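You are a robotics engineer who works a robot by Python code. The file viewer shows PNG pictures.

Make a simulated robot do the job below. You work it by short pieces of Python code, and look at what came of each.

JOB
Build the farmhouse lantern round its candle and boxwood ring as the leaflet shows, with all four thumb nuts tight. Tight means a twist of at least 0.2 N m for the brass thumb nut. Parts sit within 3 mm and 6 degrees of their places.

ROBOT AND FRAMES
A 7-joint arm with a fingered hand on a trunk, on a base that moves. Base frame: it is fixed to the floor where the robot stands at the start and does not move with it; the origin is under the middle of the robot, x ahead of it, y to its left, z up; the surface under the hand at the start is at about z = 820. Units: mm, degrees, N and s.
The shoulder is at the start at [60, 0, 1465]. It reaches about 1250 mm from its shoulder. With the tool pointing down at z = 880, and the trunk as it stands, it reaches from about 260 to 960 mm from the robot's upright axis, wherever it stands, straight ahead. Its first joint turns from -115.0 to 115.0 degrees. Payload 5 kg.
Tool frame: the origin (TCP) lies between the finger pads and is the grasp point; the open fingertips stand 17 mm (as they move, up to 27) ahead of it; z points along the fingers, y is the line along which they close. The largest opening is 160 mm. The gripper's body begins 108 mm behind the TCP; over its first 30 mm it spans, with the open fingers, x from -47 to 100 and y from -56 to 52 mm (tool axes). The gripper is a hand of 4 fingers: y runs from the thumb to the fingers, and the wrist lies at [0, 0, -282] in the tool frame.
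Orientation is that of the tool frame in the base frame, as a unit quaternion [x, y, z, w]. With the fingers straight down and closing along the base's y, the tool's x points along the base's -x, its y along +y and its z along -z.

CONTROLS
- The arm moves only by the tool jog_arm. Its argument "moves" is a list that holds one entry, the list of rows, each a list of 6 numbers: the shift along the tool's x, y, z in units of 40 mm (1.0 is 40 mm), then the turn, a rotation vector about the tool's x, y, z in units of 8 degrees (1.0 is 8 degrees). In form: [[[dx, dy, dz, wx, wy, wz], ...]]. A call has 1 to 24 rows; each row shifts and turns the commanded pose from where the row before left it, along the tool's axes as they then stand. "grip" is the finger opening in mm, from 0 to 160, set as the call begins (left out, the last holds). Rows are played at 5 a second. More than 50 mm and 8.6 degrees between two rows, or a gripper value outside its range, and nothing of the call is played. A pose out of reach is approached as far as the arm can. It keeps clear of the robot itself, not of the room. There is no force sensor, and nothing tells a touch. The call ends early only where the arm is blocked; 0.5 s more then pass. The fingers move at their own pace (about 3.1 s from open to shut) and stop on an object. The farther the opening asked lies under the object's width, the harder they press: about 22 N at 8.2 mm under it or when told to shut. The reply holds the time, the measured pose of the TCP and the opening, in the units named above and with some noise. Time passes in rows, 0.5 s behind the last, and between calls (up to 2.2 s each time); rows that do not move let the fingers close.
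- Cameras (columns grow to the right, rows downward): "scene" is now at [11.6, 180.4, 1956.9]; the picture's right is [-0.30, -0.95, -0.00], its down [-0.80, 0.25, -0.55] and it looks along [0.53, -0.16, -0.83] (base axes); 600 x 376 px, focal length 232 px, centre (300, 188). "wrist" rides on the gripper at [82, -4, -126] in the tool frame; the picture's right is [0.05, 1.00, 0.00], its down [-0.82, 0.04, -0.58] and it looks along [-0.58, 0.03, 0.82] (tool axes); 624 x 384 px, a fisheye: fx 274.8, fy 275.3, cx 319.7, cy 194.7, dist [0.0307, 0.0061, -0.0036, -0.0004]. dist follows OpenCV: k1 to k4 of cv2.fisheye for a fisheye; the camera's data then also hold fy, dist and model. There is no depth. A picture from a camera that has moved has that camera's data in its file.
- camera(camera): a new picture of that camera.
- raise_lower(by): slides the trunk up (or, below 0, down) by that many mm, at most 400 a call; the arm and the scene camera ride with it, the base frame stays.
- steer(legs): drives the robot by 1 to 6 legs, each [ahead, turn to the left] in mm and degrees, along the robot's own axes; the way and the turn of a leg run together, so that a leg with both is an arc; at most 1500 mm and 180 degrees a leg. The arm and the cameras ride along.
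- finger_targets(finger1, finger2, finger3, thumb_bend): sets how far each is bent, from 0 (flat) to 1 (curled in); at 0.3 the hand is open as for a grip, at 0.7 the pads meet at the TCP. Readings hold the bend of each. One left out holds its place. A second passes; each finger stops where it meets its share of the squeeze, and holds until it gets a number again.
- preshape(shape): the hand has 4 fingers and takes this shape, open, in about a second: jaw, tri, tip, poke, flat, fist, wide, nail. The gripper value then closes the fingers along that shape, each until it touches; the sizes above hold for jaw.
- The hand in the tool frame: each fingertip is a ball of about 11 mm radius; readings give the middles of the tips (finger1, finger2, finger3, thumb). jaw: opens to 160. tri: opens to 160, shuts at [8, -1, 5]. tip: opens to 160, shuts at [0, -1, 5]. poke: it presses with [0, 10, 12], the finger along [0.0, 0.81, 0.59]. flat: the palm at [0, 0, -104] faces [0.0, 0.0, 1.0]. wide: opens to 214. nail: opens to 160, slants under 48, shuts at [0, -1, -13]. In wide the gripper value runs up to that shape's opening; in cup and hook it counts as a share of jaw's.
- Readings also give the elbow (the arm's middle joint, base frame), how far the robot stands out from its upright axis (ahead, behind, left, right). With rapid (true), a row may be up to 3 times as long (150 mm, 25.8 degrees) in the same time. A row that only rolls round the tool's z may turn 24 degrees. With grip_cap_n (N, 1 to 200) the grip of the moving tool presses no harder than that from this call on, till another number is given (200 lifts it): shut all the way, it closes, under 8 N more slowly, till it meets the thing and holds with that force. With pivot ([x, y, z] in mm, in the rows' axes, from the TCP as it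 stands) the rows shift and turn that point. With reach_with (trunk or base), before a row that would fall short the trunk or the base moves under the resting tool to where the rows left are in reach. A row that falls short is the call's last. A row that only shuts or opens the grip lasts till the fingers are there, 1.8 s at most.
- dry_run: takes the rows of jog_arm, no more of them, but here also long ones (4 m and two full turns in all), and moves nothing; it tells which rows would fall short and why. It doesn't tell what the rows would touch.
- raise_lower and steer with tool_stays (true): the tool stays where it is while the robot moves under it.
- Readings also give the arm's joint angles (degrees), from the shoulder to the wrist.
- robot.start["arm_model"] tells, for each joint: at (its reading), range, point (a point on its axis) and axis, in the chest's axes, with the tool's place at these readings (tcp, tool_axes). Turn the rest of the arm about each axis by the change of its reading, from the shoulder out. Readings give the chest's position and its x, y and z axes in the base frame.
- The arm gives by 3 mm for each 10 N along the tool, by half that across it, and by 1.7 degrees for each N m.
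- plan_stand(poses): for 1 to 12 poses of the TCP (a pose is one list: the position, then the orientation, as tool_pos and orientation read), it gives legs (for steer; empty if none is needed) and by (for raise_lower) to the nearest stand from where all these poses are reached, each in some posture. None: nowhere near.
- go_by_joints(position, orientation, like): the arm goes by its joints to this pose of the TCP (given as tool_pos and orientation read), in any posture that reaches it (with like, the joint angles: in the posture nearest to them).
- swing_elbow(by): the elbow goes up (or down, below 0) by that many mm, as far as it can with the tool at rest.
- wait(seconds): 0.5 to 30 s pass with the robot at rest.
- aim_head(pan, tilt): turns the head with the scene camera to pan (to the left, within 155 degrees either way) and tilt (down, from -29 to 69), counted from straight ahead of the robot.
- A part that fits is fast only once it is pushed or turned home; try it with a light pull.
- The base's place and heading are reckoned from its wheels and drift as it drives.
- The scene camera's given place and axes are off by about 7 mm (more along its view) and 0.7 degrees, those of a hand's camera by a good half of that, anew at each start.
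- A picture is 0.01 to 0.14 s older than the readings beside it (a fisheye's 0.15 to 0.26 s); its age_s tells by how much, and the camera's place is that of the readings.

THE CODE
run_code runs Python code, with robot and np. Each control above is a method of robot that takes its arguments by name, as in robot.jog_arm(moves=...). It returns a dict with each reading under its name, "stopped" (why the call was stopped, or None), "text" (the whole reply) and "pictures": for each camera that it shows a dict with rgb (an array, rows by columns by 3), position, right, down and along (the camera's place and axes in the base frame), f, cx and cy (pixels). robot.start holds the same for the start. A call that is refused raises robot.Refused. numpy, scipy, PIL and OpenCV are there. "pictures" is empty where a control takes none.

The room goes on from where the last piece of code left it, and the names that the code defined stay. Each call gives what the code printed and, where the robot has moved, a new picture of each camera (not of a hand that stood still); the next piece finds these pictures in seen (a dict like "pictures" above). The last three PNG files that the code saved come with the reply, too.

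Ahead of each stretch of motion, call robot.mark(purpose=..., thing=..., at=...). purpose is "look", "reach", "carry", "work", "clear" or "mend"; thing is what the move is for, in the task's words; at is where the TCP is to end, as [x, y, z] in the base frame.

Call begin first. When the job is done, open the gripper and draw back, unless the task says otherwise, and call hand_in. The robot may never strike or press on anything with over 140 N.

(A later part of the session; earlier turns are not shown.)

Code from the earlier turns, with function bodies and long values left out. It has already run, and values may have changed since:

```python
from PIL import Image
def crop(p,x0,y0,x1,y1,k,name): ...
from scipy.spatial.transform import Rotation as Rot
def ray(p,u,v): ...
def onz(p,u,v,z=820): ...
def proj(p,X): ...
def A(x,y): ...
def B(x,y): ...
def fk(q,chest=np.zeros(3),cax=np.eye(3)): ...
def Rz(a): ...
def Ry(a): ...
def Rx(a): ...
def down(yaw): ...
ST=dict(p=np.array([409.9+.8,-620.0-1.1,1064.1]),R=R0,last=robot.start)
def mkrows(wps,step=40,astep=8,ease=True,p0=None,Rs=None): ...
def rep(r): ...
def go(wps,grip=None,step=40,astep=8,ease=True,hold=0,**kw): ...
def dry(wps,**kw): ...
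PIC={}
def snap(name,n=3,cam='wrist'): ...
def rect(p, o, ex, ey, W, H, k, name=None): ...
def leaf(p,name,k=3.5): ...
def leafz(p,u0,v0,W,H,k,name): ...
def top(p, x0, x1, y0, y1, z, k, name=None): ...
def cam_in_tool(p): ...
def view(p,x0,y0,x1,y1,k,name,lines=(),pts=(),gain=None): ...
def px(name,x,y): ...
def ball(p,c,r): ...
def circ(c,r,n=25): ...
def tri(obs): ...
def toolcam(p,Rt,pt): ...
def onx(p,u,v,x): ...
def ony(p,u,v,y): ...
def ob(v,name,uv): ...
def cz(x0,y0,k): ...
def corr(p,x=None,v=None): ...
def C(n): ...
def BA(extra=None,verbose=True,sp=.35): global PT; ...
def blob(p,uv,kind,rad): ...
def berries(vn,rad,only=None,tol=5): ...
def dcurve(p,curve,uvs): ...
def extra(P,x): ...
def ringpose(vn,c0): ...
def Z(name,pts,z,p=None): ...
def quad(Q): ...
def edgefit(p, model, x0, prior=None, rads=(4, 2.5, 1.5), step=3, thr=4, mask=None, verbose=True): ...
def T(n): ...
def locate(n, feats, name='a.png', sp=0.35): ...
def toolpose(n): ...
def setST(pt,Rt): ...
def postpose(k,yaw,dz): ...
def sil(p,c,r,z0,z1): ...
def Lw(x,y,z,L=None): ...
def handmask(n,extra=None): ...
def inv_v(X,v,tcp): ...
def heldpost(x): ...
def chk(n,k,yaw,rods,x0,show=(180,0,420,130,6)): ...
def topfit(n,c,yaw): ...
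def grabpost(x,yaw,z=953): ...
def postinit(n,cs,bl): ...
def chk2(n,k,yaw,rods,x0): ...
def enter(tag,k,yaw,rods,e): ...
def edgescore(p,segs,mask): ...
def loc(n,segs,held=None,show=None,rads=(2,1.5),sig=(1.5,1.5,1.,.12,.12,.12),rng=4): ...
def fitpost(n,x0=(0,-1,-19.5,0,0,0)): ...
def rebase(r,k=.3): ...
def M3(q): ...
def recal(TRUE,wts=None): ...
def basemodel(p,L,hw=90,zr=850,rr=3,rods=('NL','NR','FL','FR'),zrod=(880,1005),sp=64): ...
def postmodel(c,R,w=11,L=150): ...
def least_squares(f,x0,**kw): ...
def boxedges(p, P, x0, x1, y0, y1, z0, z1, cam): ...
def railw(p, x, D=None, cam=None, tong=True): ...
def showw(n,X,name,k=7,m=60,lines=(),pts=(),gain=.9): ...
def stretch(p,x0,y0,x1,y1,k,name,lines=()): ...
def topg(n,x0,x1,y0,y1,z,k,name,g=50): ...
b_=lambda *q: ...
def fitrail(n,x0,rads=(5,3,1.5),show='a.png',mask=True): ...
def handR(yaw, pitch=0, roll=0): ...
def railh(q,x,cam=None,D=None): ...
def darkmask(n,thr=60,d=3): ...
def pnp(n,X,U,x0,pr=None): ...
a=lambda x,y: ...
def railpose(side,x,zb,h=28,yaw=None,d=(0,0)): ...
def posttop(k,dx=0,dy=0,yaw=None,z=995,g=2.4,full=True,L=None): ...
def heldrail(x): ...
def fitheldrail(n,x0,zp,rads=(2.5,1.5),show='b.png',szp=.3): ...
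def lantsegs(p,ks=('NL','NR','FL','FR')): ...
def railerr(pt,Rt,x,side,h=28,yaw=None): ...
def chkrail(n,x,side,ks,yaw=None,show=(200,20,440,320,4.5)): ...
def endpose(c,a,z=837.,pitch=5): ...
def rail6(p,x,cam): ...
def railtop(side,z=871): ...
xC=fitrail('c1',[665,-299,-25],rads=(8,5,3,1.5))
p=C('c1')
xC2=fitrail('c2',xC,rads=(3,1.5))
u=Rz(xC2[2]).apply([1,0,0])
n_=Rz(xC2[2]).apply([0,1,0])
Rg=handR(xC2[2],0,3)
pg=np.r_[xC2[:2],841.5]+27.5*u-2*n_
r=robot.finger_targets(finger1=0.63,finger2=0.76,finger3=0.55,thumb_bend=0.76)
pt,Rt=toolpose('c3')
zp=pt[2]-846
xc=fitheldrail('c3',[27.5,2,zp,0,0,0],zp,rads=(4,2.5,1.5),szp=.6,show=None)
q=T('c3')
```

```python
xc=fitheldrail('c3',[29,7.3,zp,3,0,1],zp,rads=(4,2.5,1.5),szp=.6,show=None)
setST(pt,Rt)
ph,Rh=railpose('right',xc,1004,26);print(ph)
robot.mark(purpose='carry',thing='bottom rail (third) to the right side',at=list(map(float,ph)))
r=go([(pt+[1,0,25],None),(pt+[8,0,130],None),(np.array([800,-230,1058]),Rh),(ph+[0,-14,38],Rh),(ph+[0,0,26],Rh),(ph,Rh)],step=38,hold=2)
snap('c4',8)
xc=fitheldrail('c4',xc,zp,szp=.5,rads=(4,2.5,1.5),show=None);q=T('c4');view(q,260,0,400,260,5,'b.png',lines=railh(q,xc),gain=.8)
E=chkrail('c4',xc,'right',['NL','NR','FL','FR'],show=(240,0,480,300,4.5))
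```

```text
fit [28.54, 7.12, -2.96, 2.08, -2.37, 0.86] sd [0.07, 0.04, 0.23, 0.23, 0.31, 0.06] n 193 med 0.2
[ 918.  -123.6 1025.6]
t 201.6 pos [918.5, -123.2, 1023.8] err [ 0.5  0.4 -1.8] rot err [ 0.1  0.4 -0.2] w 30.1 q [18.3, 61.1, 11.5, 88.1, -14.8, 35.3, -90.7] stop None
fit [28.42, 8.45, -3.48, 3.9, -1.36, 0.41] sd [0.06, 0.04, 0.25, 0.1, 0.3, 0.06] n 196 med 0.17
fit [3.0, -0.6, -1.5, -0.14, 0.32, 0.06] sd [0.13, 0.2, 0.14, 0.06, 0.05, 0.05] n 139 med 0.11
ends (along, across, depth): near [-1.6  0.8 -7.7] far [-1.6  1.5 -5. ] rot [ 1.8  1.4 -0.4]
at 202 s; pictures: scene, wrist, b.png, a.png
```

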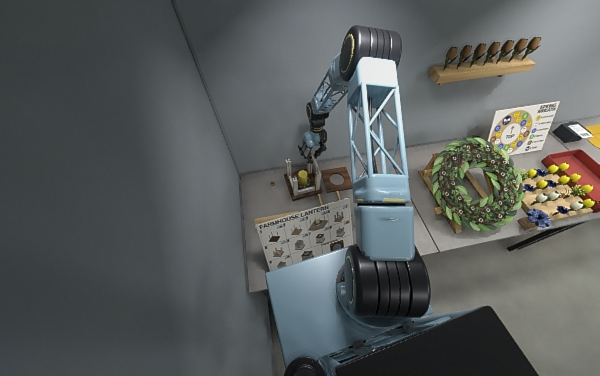

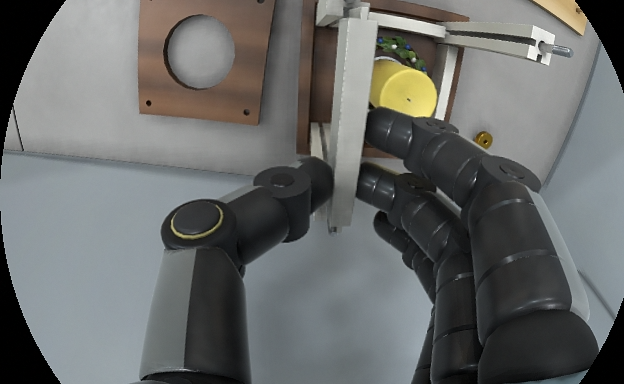

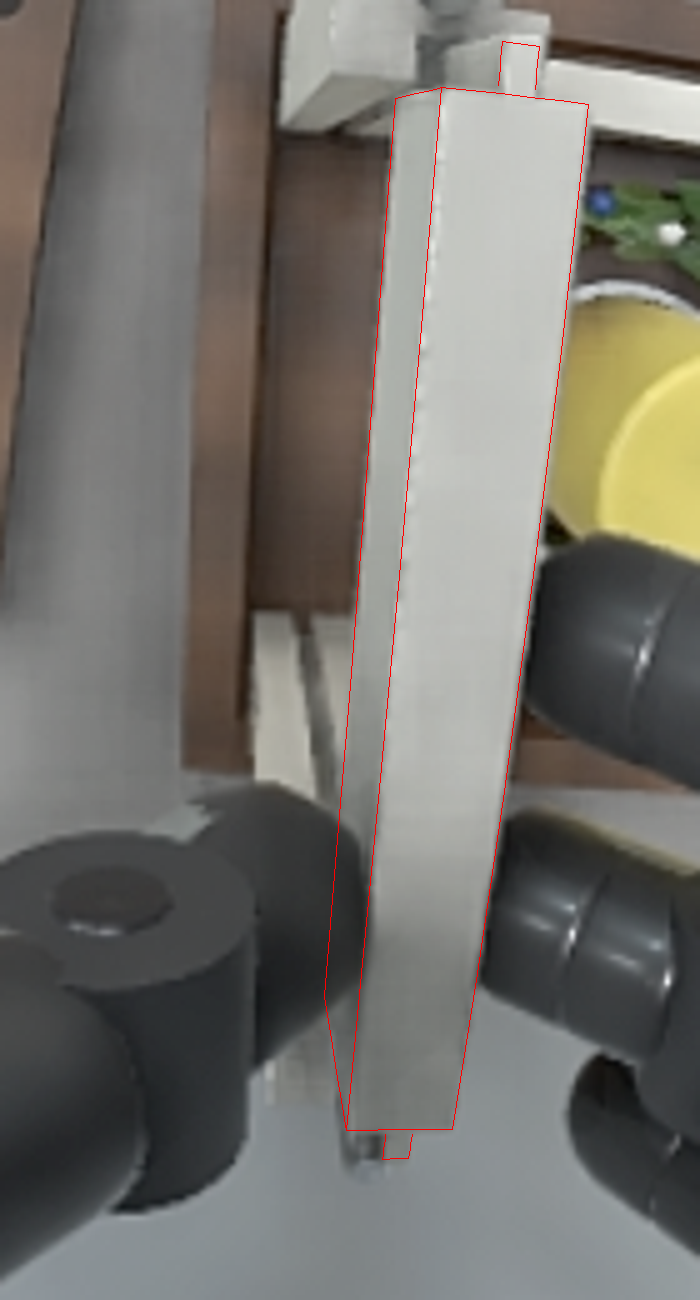

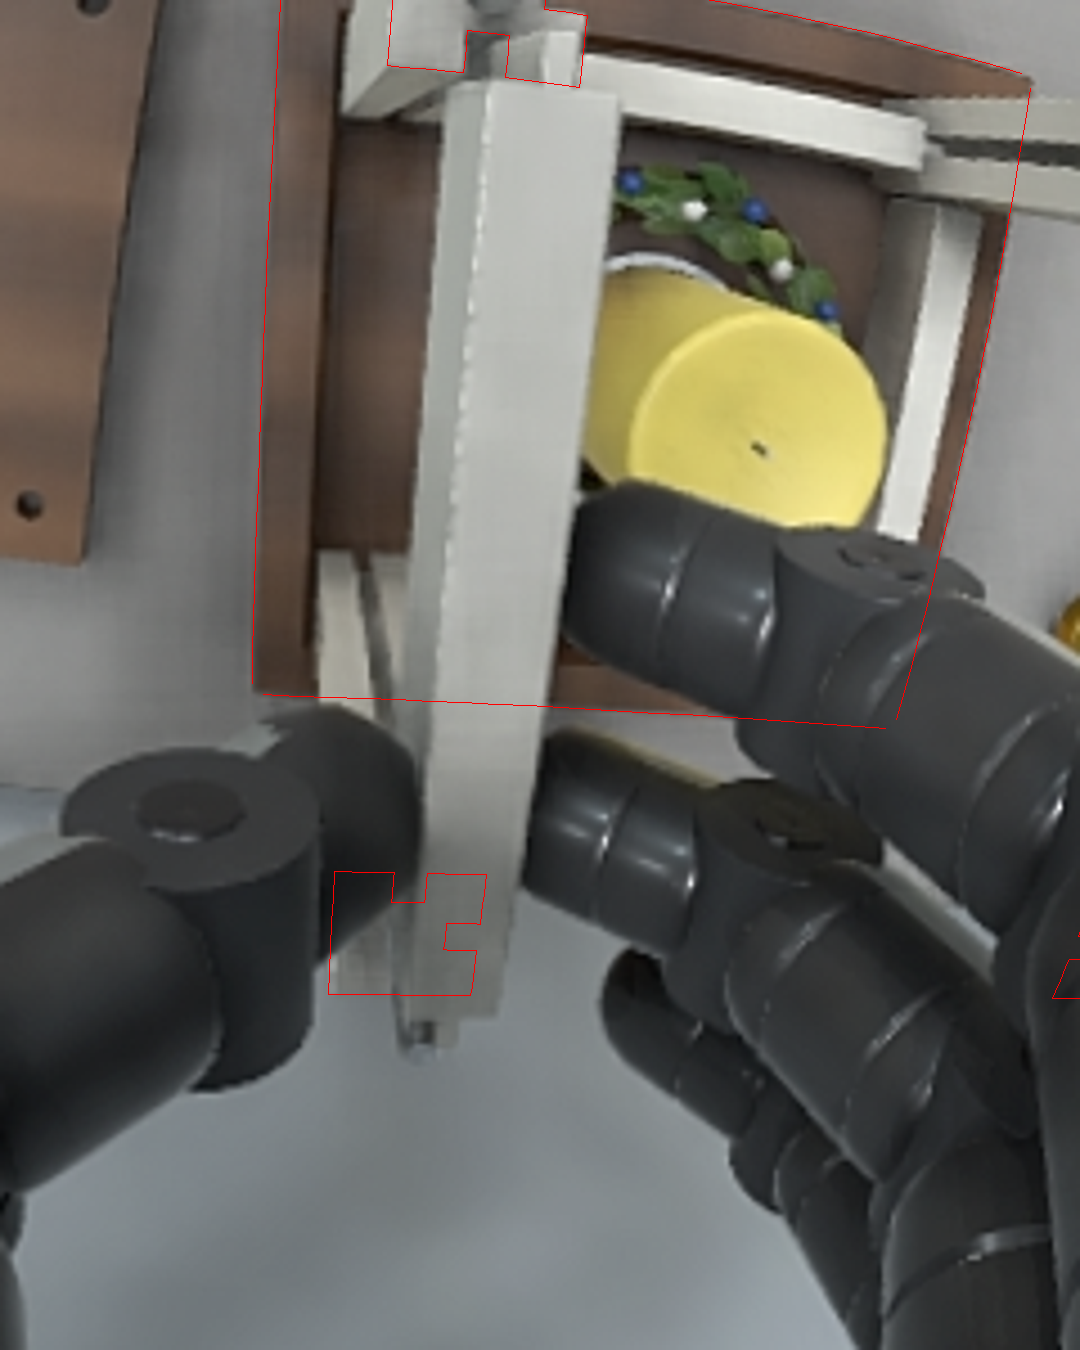

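```python
def fitheld2(n,x0,zp,pitch,sp=.15,szp=.4,rads=(2.5,1.5)):
    q=T(n);x0=np.array(x0,float);cam=Rot.from_rotvec(x0[3:],degrees=True).inv().apply(q['position']-x0[:3])
    def pr(x):
        u=Rot.from_rotvec(x[3:],degrees=True).apply([1,0,0]);z=x[2]-u[2]*x[0]/u[0]
        return np.r_[(x-x0)/np.array([3,3,3,3,20,2]),np.full(6,(z-zp)/szp),np.full(6,(x[4]-pitch)/sp)]
    x,L=edgefit(q,lambda x:railh(q,x,cam),x0,rads=rads,step=2,thr=5,mask=darkmask(n),prior=pr)
    return x
xc=fitheld2('c4',xc,zp,-.5)
railerr(ST['p'],ST['R'],xc,'right',26)
r=go([railpose('right',xc,998,26)],step=8,hold=2)
E=chkrail('c5',xc,'right',['NL','NR','FL','FR'],show=(280,0,420,260,5))
```

```text
fit [28.35, 8.45, -3.56, 3.82, -0.53, 0.25] sd [0.05, 0.05, 0.31, 0.1, 0.06, 0.04] n 192 med 0.18
ends (along, across, depth): near [-1.3  0.6 -8.6] far [-1.2  1.7 -4.3] rot [ 1.7  2.2 -0.6]
t 202.5 pos [915.1, -126.1, 1020.3] err [-2.7 -1.   0.7] rot err [-0.2 -0.1  0. ] w 30.1 q [20.2, 60.7, 12.6, 90.0, -14.4, 32.1, -91.6] stop None
fit [1.22, 1.0, -0.9, -0.2, 0.15, 0.04] sd [0.11, 0.14, 0.13, 0.04, 0.06, 0.04] n 136 med 0.14
ends (along, across, depth): near [ 0.7  1.4 -3.9] far [ 0.7  1.6 -3.9] rot [ 0.3 -0.  -0.1]
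at 203 s; pictures: scene, wrist, a.png
```

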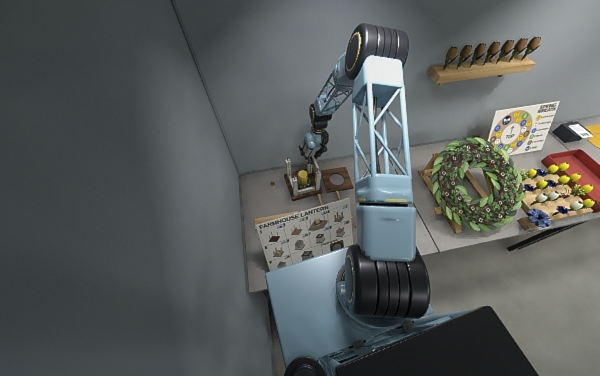

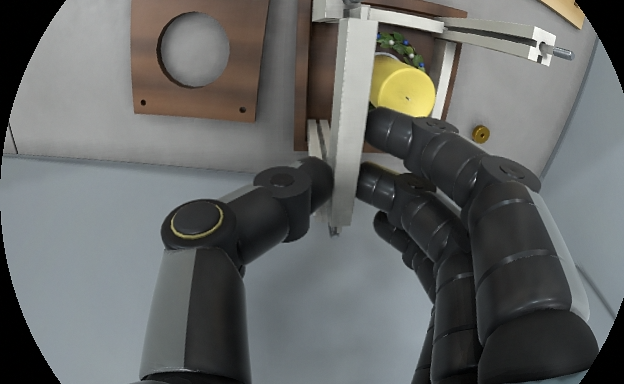

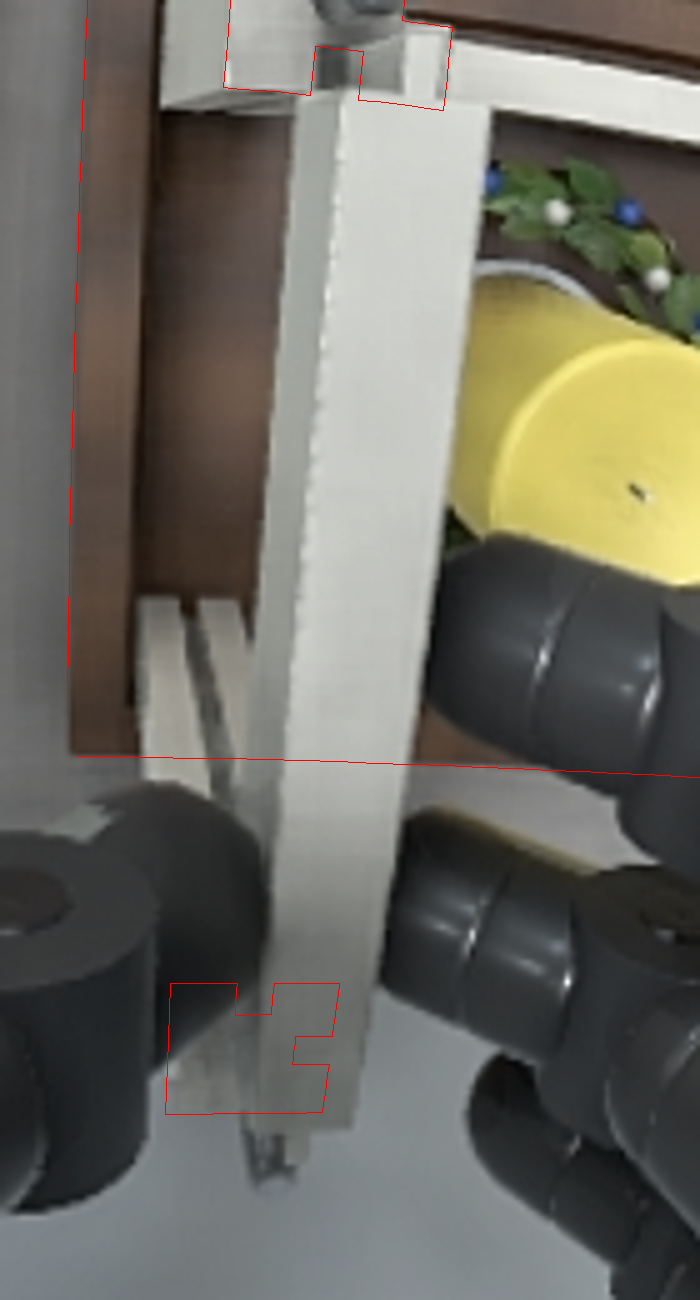

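```python
r=go([railpose('right',xc,996,26)],step=4,hold=2)
E=chkrail('c6',xc,'right',['NL','NR','FL','FR'],show=(280,0,420,260,5))
```

```text
t 203.3 pos [916.1, -126.8, 1017.6] err [-1.7 -1.7 -0. ] rot err [ 0.3 -0.1 -0.1] w 30.1 q [20.7, 61.1, 13.1, 89.7, -14.2, 32.0, -92.1] stop None
fit [1.0, 0.24, -1.44, -0.14, 0.21, 0.17] sd [0.12, 0.14, 0.12, 0.04, 0.05, 0.05] n 131 med 0.13
ends (along, across, depth): near [-0.2 -0.7  0. ] far [-0.2 -0.5 -0.1] rot [-0.2 -0.  -0.1]
at 203 s; pictures: scene, wrist, a.png
```

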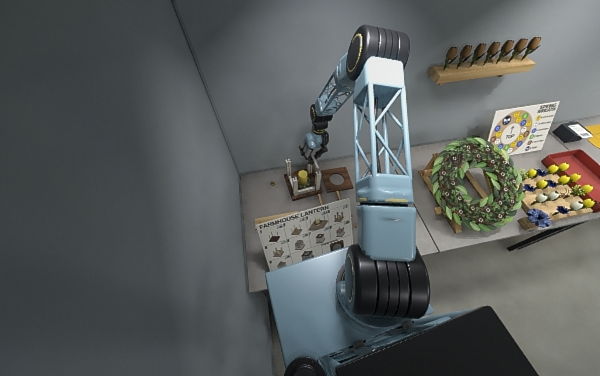

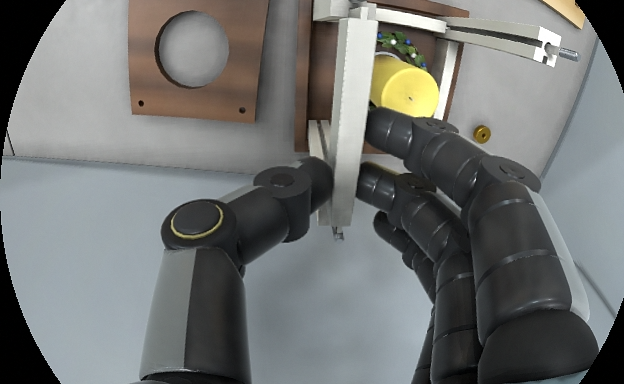

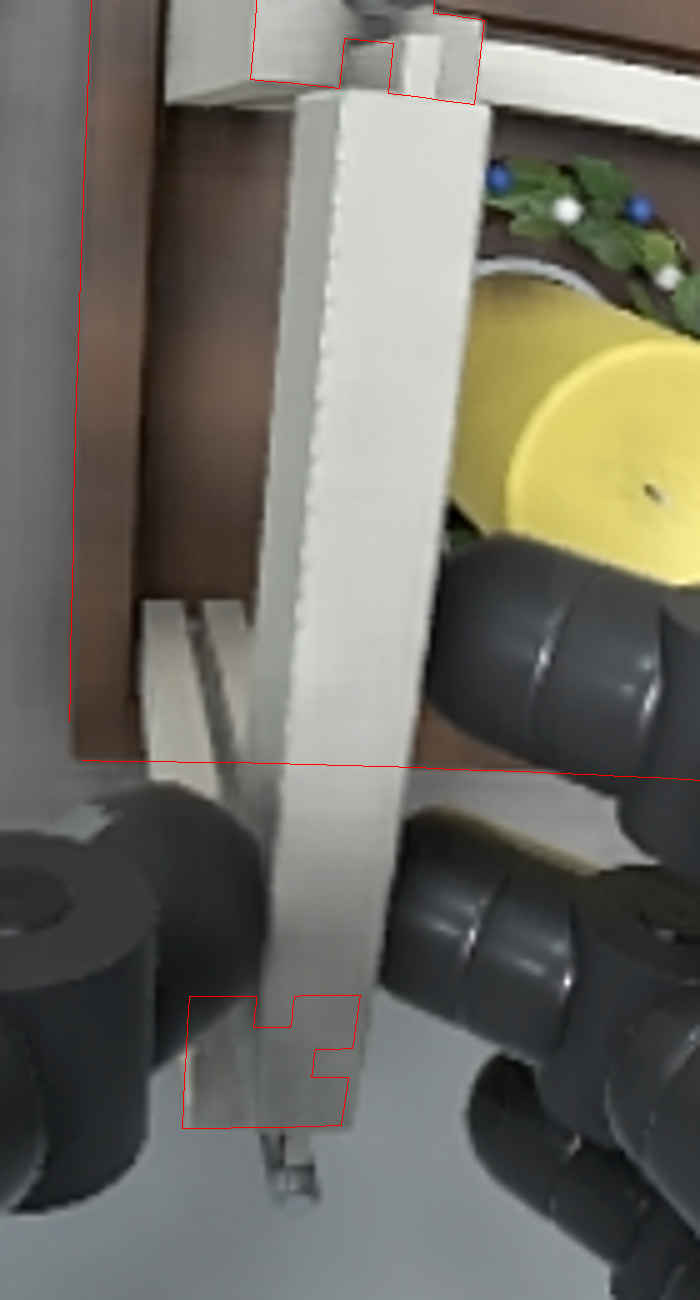

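```python
r=go([railpose('right',xc,989,26)],step=4,hold=1)
E=chkrail('c7',xc,'right',['NL','NR','FL','FR'],show=None)
xc2=fitheldrail('c7',xc,zp,szp=.5,show=None);q=T('c7');view(q,260,0,400,260,5,'b.png',lines=railh(q,xc),gain=.8)
```

```text
t 203.9 pos [917.3, -125.6, 1010.8] err [-0.5 -0.5  0.2] rot err [ 0.4 -0.1 -0.1] w 30.1 q [20.6, 61.7, 13.0, 89.4, -14.3, 31.7, -92.1] stop None
fit [1.41, 0.04, 1.55, -0.03, 0.11, 0.13] sd [0.13, 0.11, 0.13, 0.03, 0.06, 0.05] n 122 med 0.13
ends (along, across, depth): near [-0.5 -0.4  4.1] far [-0.5 -0.2  4. ] rot [-0.2 -0.1 -0.1]
fit [28.39, 8.59, -2.67, 4.08, -0.38, 0.26] sd [0.05, 0.04, 0.26, 0.1, 0.33, 0.06] n 188 med 0.16
at 204 s; pictures: scene, wrist, b.png
```

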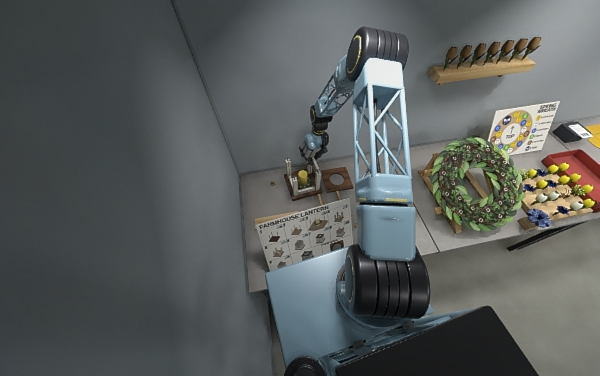

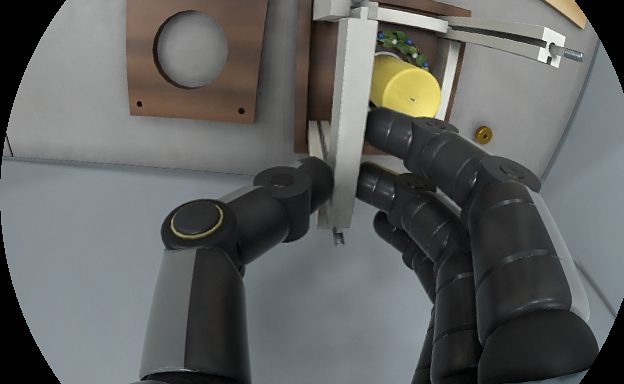

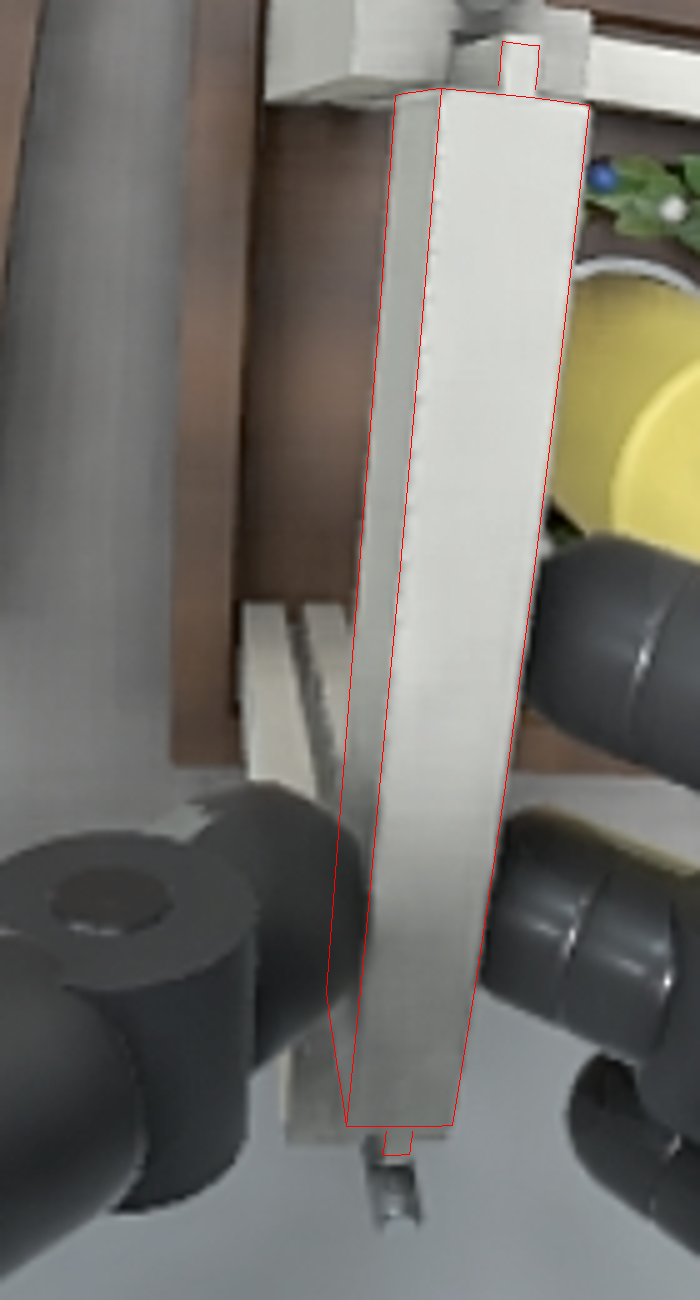

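```python
p,R=railpose('right',xc,921,26)
robot.mark(purpose='carry',thing='bottom rail (third) down the grooves',at=list(map(float,p)))
r=go([(p,R)],step=16)
robot.mark(purpose='clear',thing='bottom rail (third)',at=[float(p[0]),float(p[1]),1060.])
r=robot.finger_targets(finger1=0.59,finger2=0.59,finger3=0.55,thumb_bend=0.66);print(r['fingertips'])
snap('c8',6)
pt,Rt=loc('c8',lambda p:lantsegs(p,['NL','NR','FL','FR']),None,show=None);print(pt,ST['p'])
view(C('c8'),230,0,450,300,4,'a.png',lines=railtop('left')+railtop('near')+railtop('right'),gain=.8)
```

```text
t 205.6 pos [916.2, -125.4, 940.9] err [-1.6 -0.3 -1.7] rot err [-0.  0.  0.] w 30.1 q [18.9, 68.5, 10.8, 85.7, -14.1, 28.4, -92.4] stop None
[[30.2, 32.9, 6.3], [-0.2, 34.1, 6.6], [-31.2, 40.7, 6.6], [-0.2, -22.7, 4.1]]
fit [-0.41, -0.71, -1.7, -0.17, 0.25, -0.15] sd [0.04, 0.05, 0.06, 0.03, 0.04, 0.03] n 132 med 0.22
[ 917.3 -125.4  940.3] [ 917.8 -125.1  942.6]
at 207 s; pictures: scene, wrist, a.png
```

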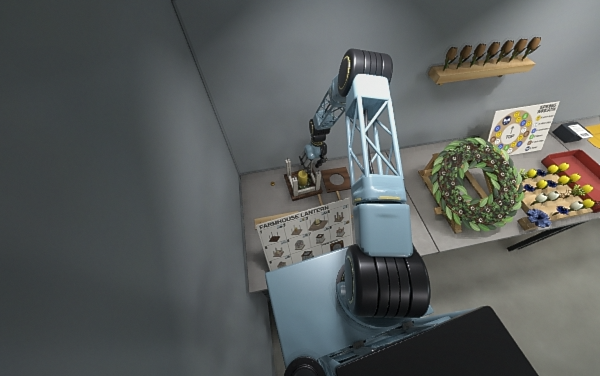

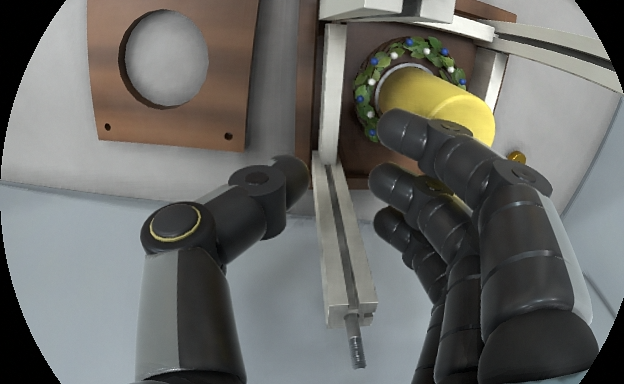

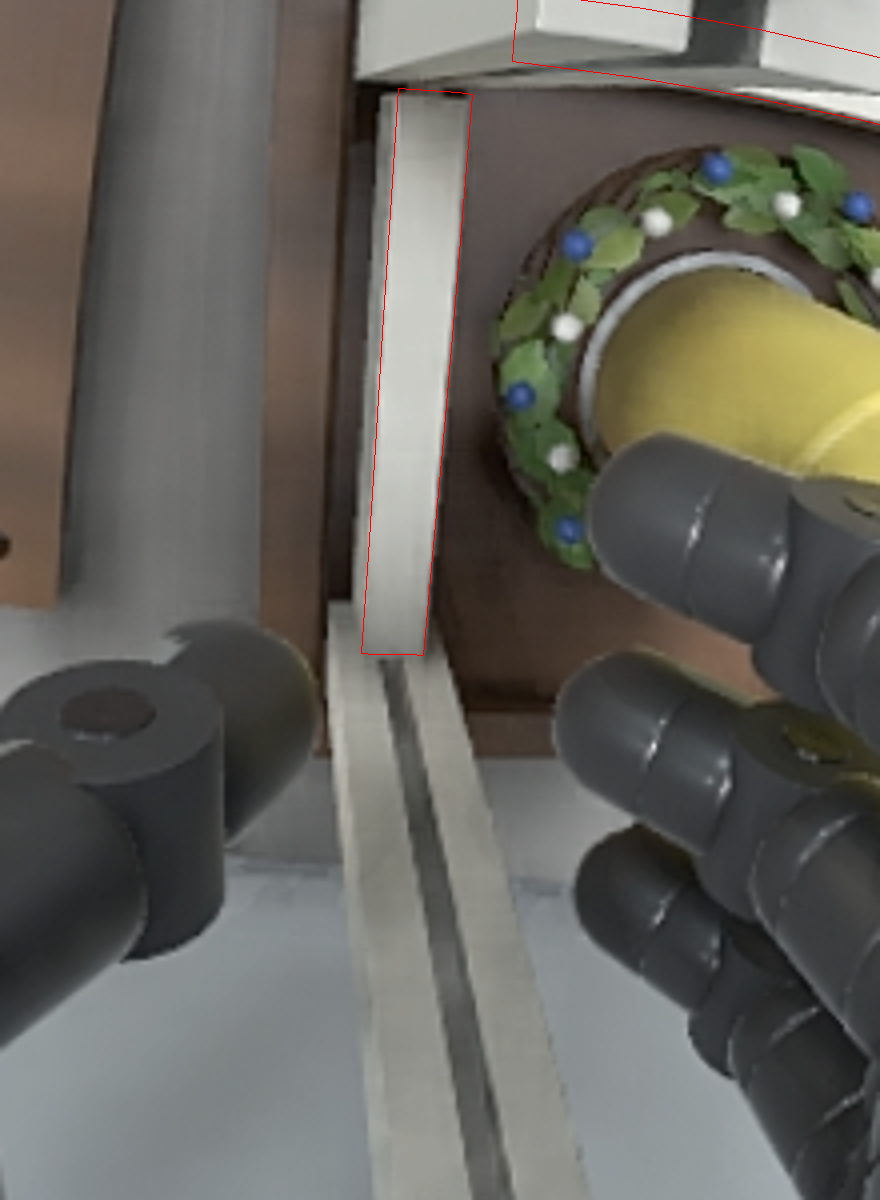

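```python
setST(pt,Rt)
robot.mark(purpose='reach',thing='bottom rail (fourth)',at=[434.,-364.,842.])
go([(np.r_[pt[:2],1055],None)],step=42)
w=[(np.array([880,-190,1062]),down(0)),(np.array([720,-330,1055]),down(0)),(np.array([520,-368,1010]),handR(0,0,-4)),(np.array([440,-366,975]),handR(0,0,-5))]
dry(w)
r=go(w,grip=34,step=48,hold=1)
snap('d1',8);print(r['elbow'])
xD=fitrail('d1',[434,-364,0.5],rads=(8,5,3,1.5))
topg('d1',340,680,-540,-180,820,3,'b.png',g=50)
```

```text
t 208.3 pos [915.5, -127.1, 1056.1] err [-1.8 -1.7  1.1] rot err [ 0.3 -0.2  0. ] w 46.7 q [20.6, 57.5, 13.0, 91.4, -13.5, 34.0, -92.2] stop None
every row is in reach
fingertips at the last pose, as now bent (base frame): [[408.0, -330.0, 970.0], [438.0, -331.0, 970.0], [468.0, -323.0, 971.0], [438.0, -385.0, 968.0]]
t 211.9 pos [435.6, -363.4, 973.5] err [-4.4  2.6 -1.5] rot err [-0.1 -0.3 -0.1] w 34.6 q [63.3, 54.9, 3.7, 128.7, -32.4, 0.6, -118.5] stop None
[406.9, -384.6, 1715.8]
fit [430.76, -366.08, 3.64] sd [0.13, 0.04, 0.07] n 156 med 0.23
at 212 s; pictures: scene, wrist, a.png, b.png
```

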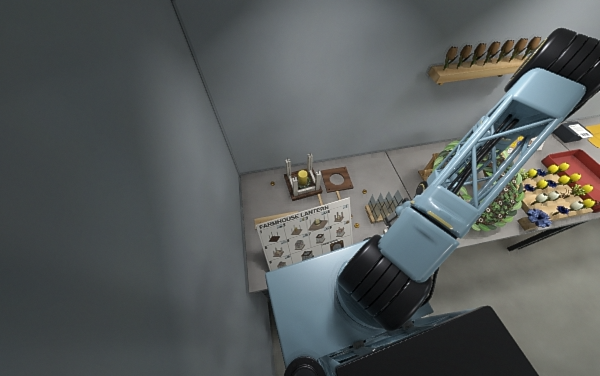

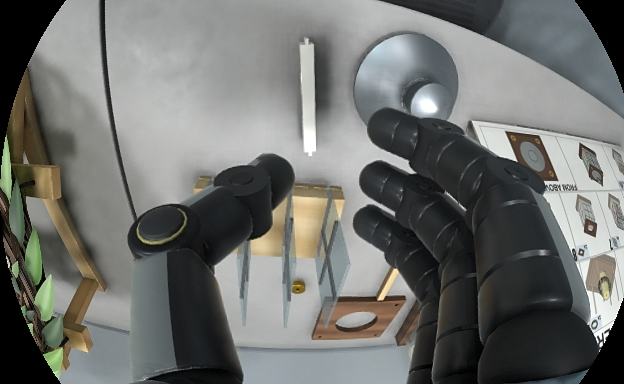

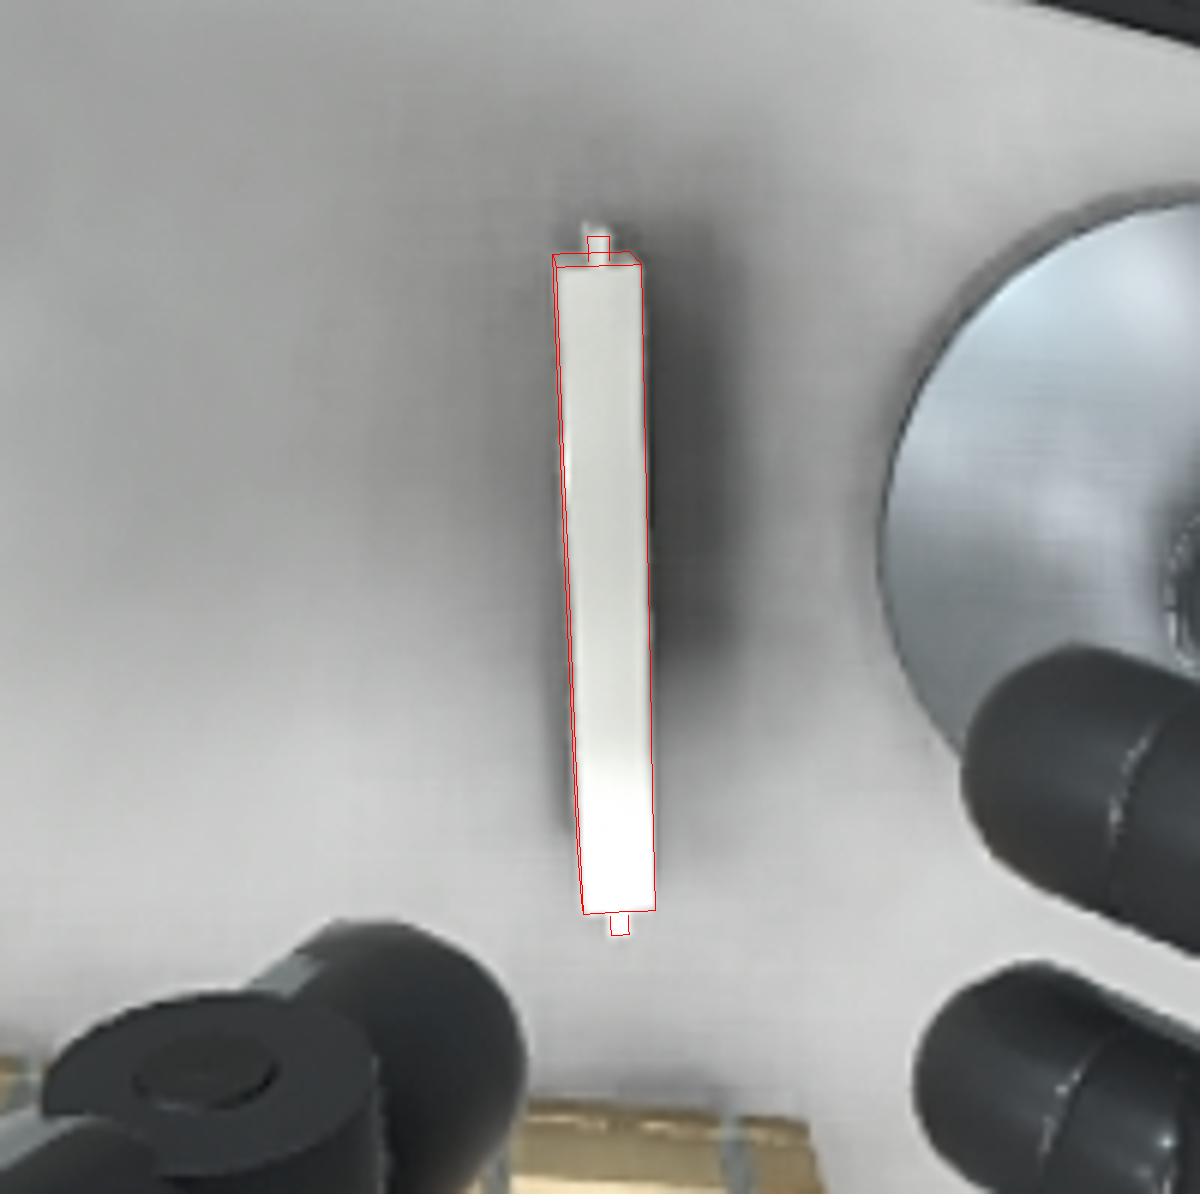

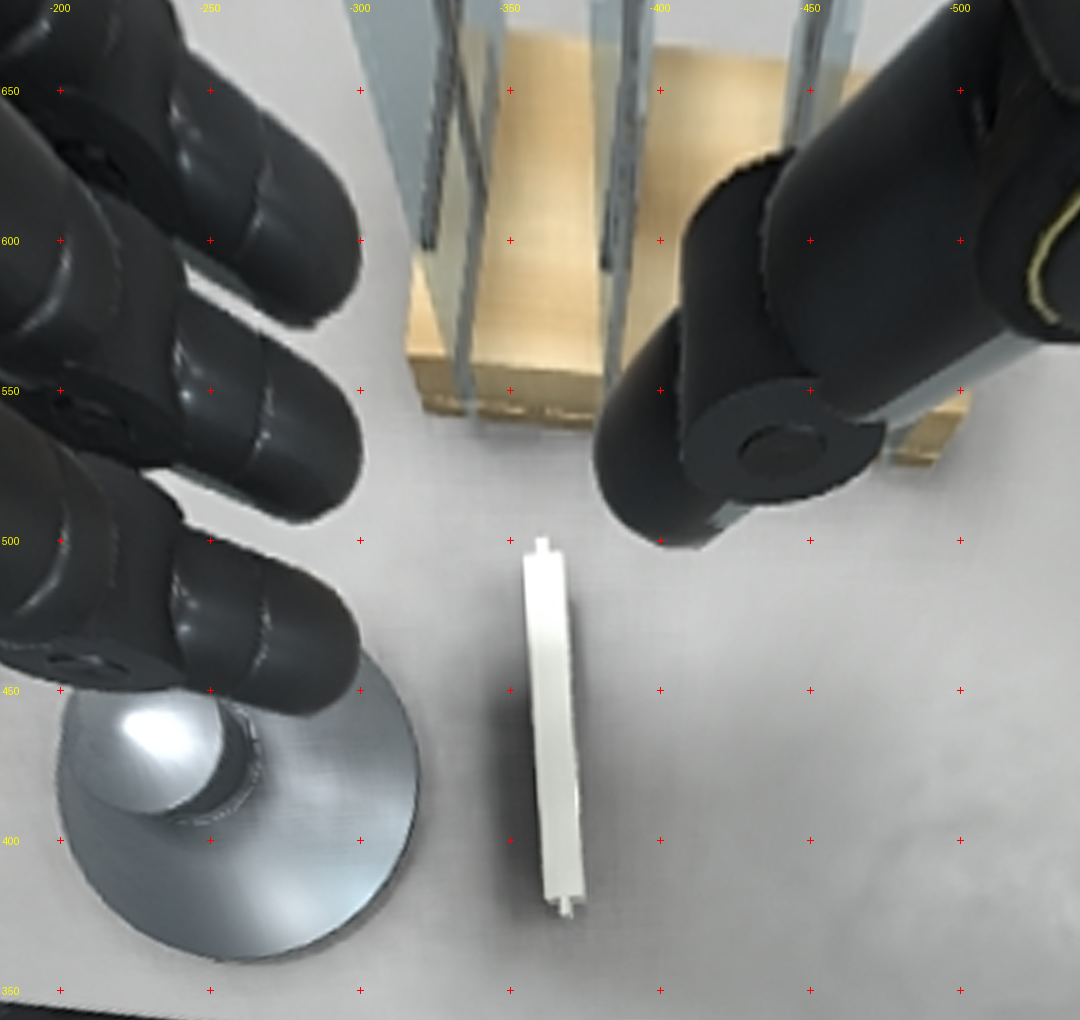

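```python
p=C('d1');view(p,225,175,365,335,7,'a.png',gain=.9)
view(p,465,110,624,330,5,'b.png',gain=.9)
view(C('c3'),20,0,260,260,4,'c.png',gain=.7)
```

```text
at 212 s; pictures: a.png, b.png, c.png
```

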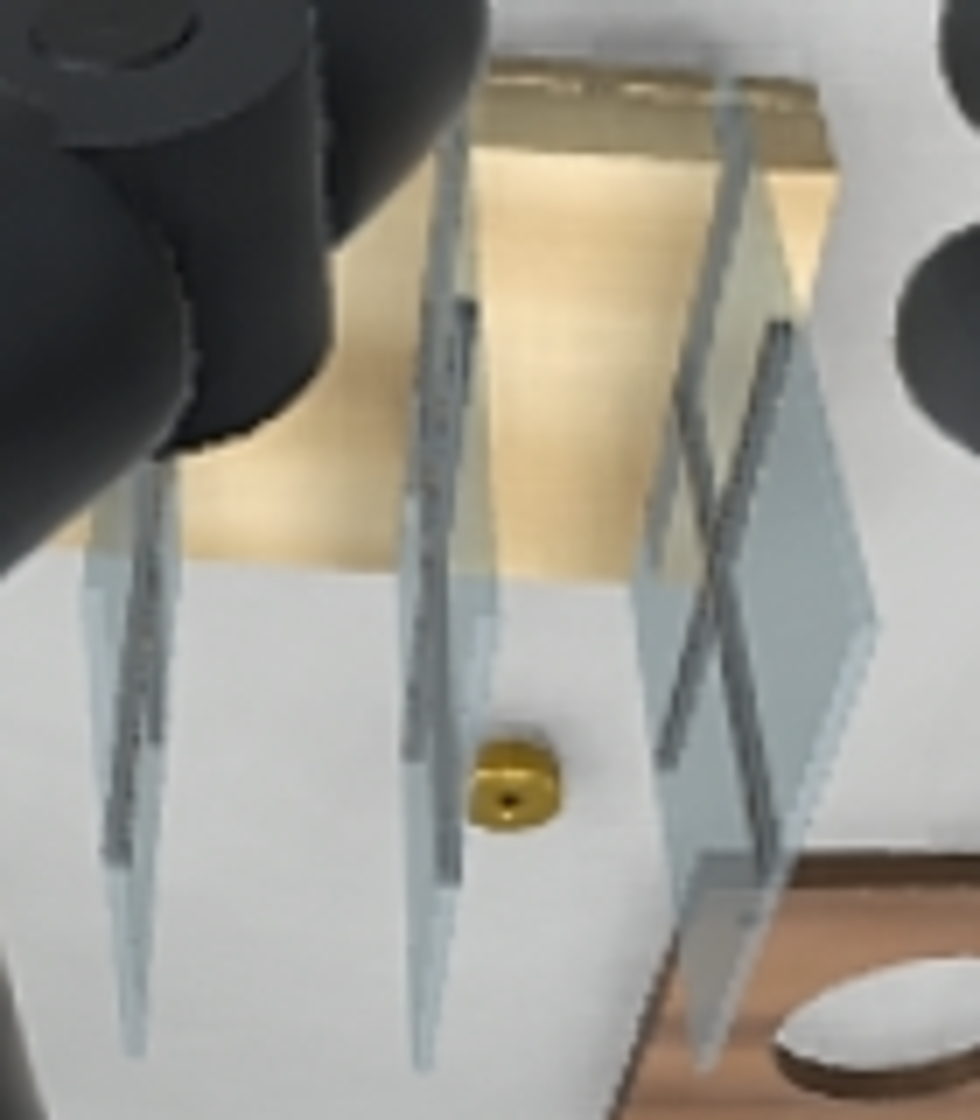

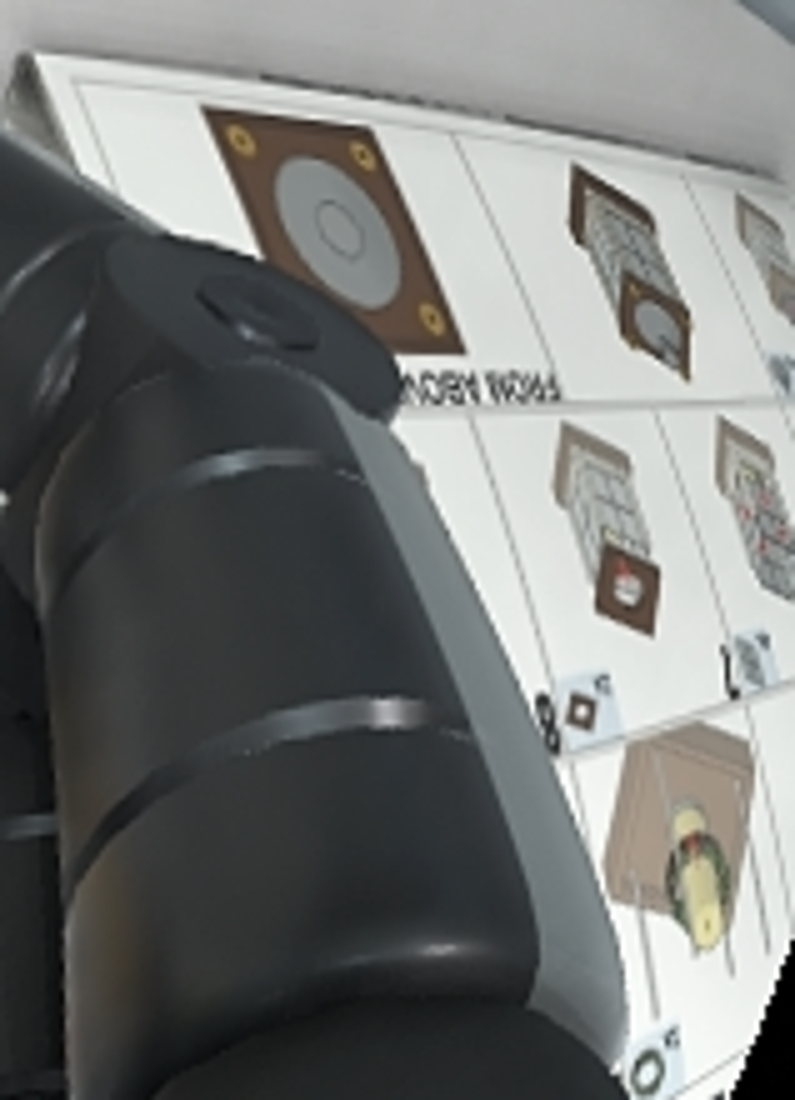

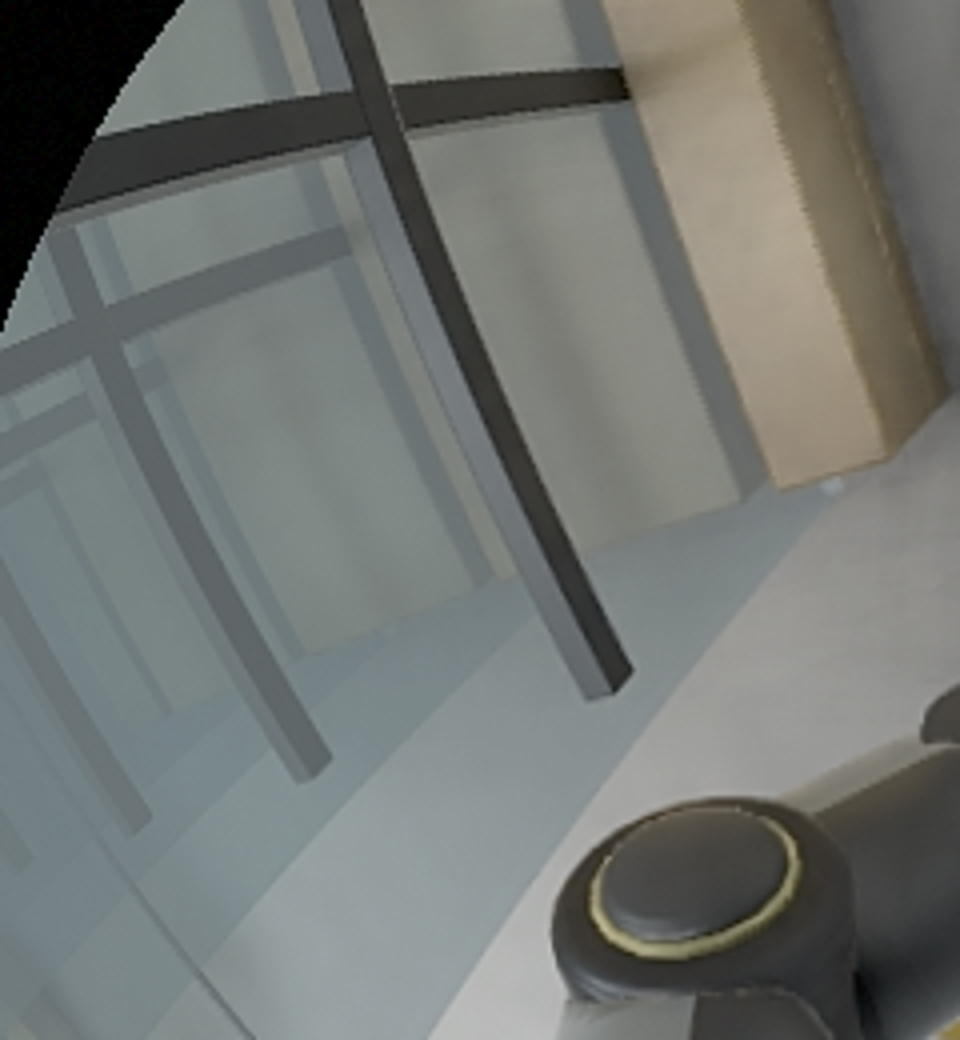

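```python
for n in['l1','l2','o1']:
    p=PIC[n];print(n,p['rgb'].shape,p['position'])
Image.fromarray(PIC['l1']['rgb']).resize((1248,768),Image.BICUBIC).save('a.png')
ex=np.array([0,-1,0.]);
p=C('l1') if 'dist' in PIC['l1'] else PIC['l1']
o=np.array([596,235,1086.]);ey=np.array([448-596,0,820-1086.]);H=np.linalg.norm(ey);ey/=H
rect(p,o-ey*20-ex*20,ex,ey,470,H+40,3,'b.png');
```

```text
l1 (384, 624, 3) [ 334.7  -72.2 1145. ]
l2 (384, 624, 3) [ 366.4  127.9 1167.6]
o1 (384, 624, 3) [ 664.5   86.6 1295.4]
at 212 s; pictures: a.png, b.png
```

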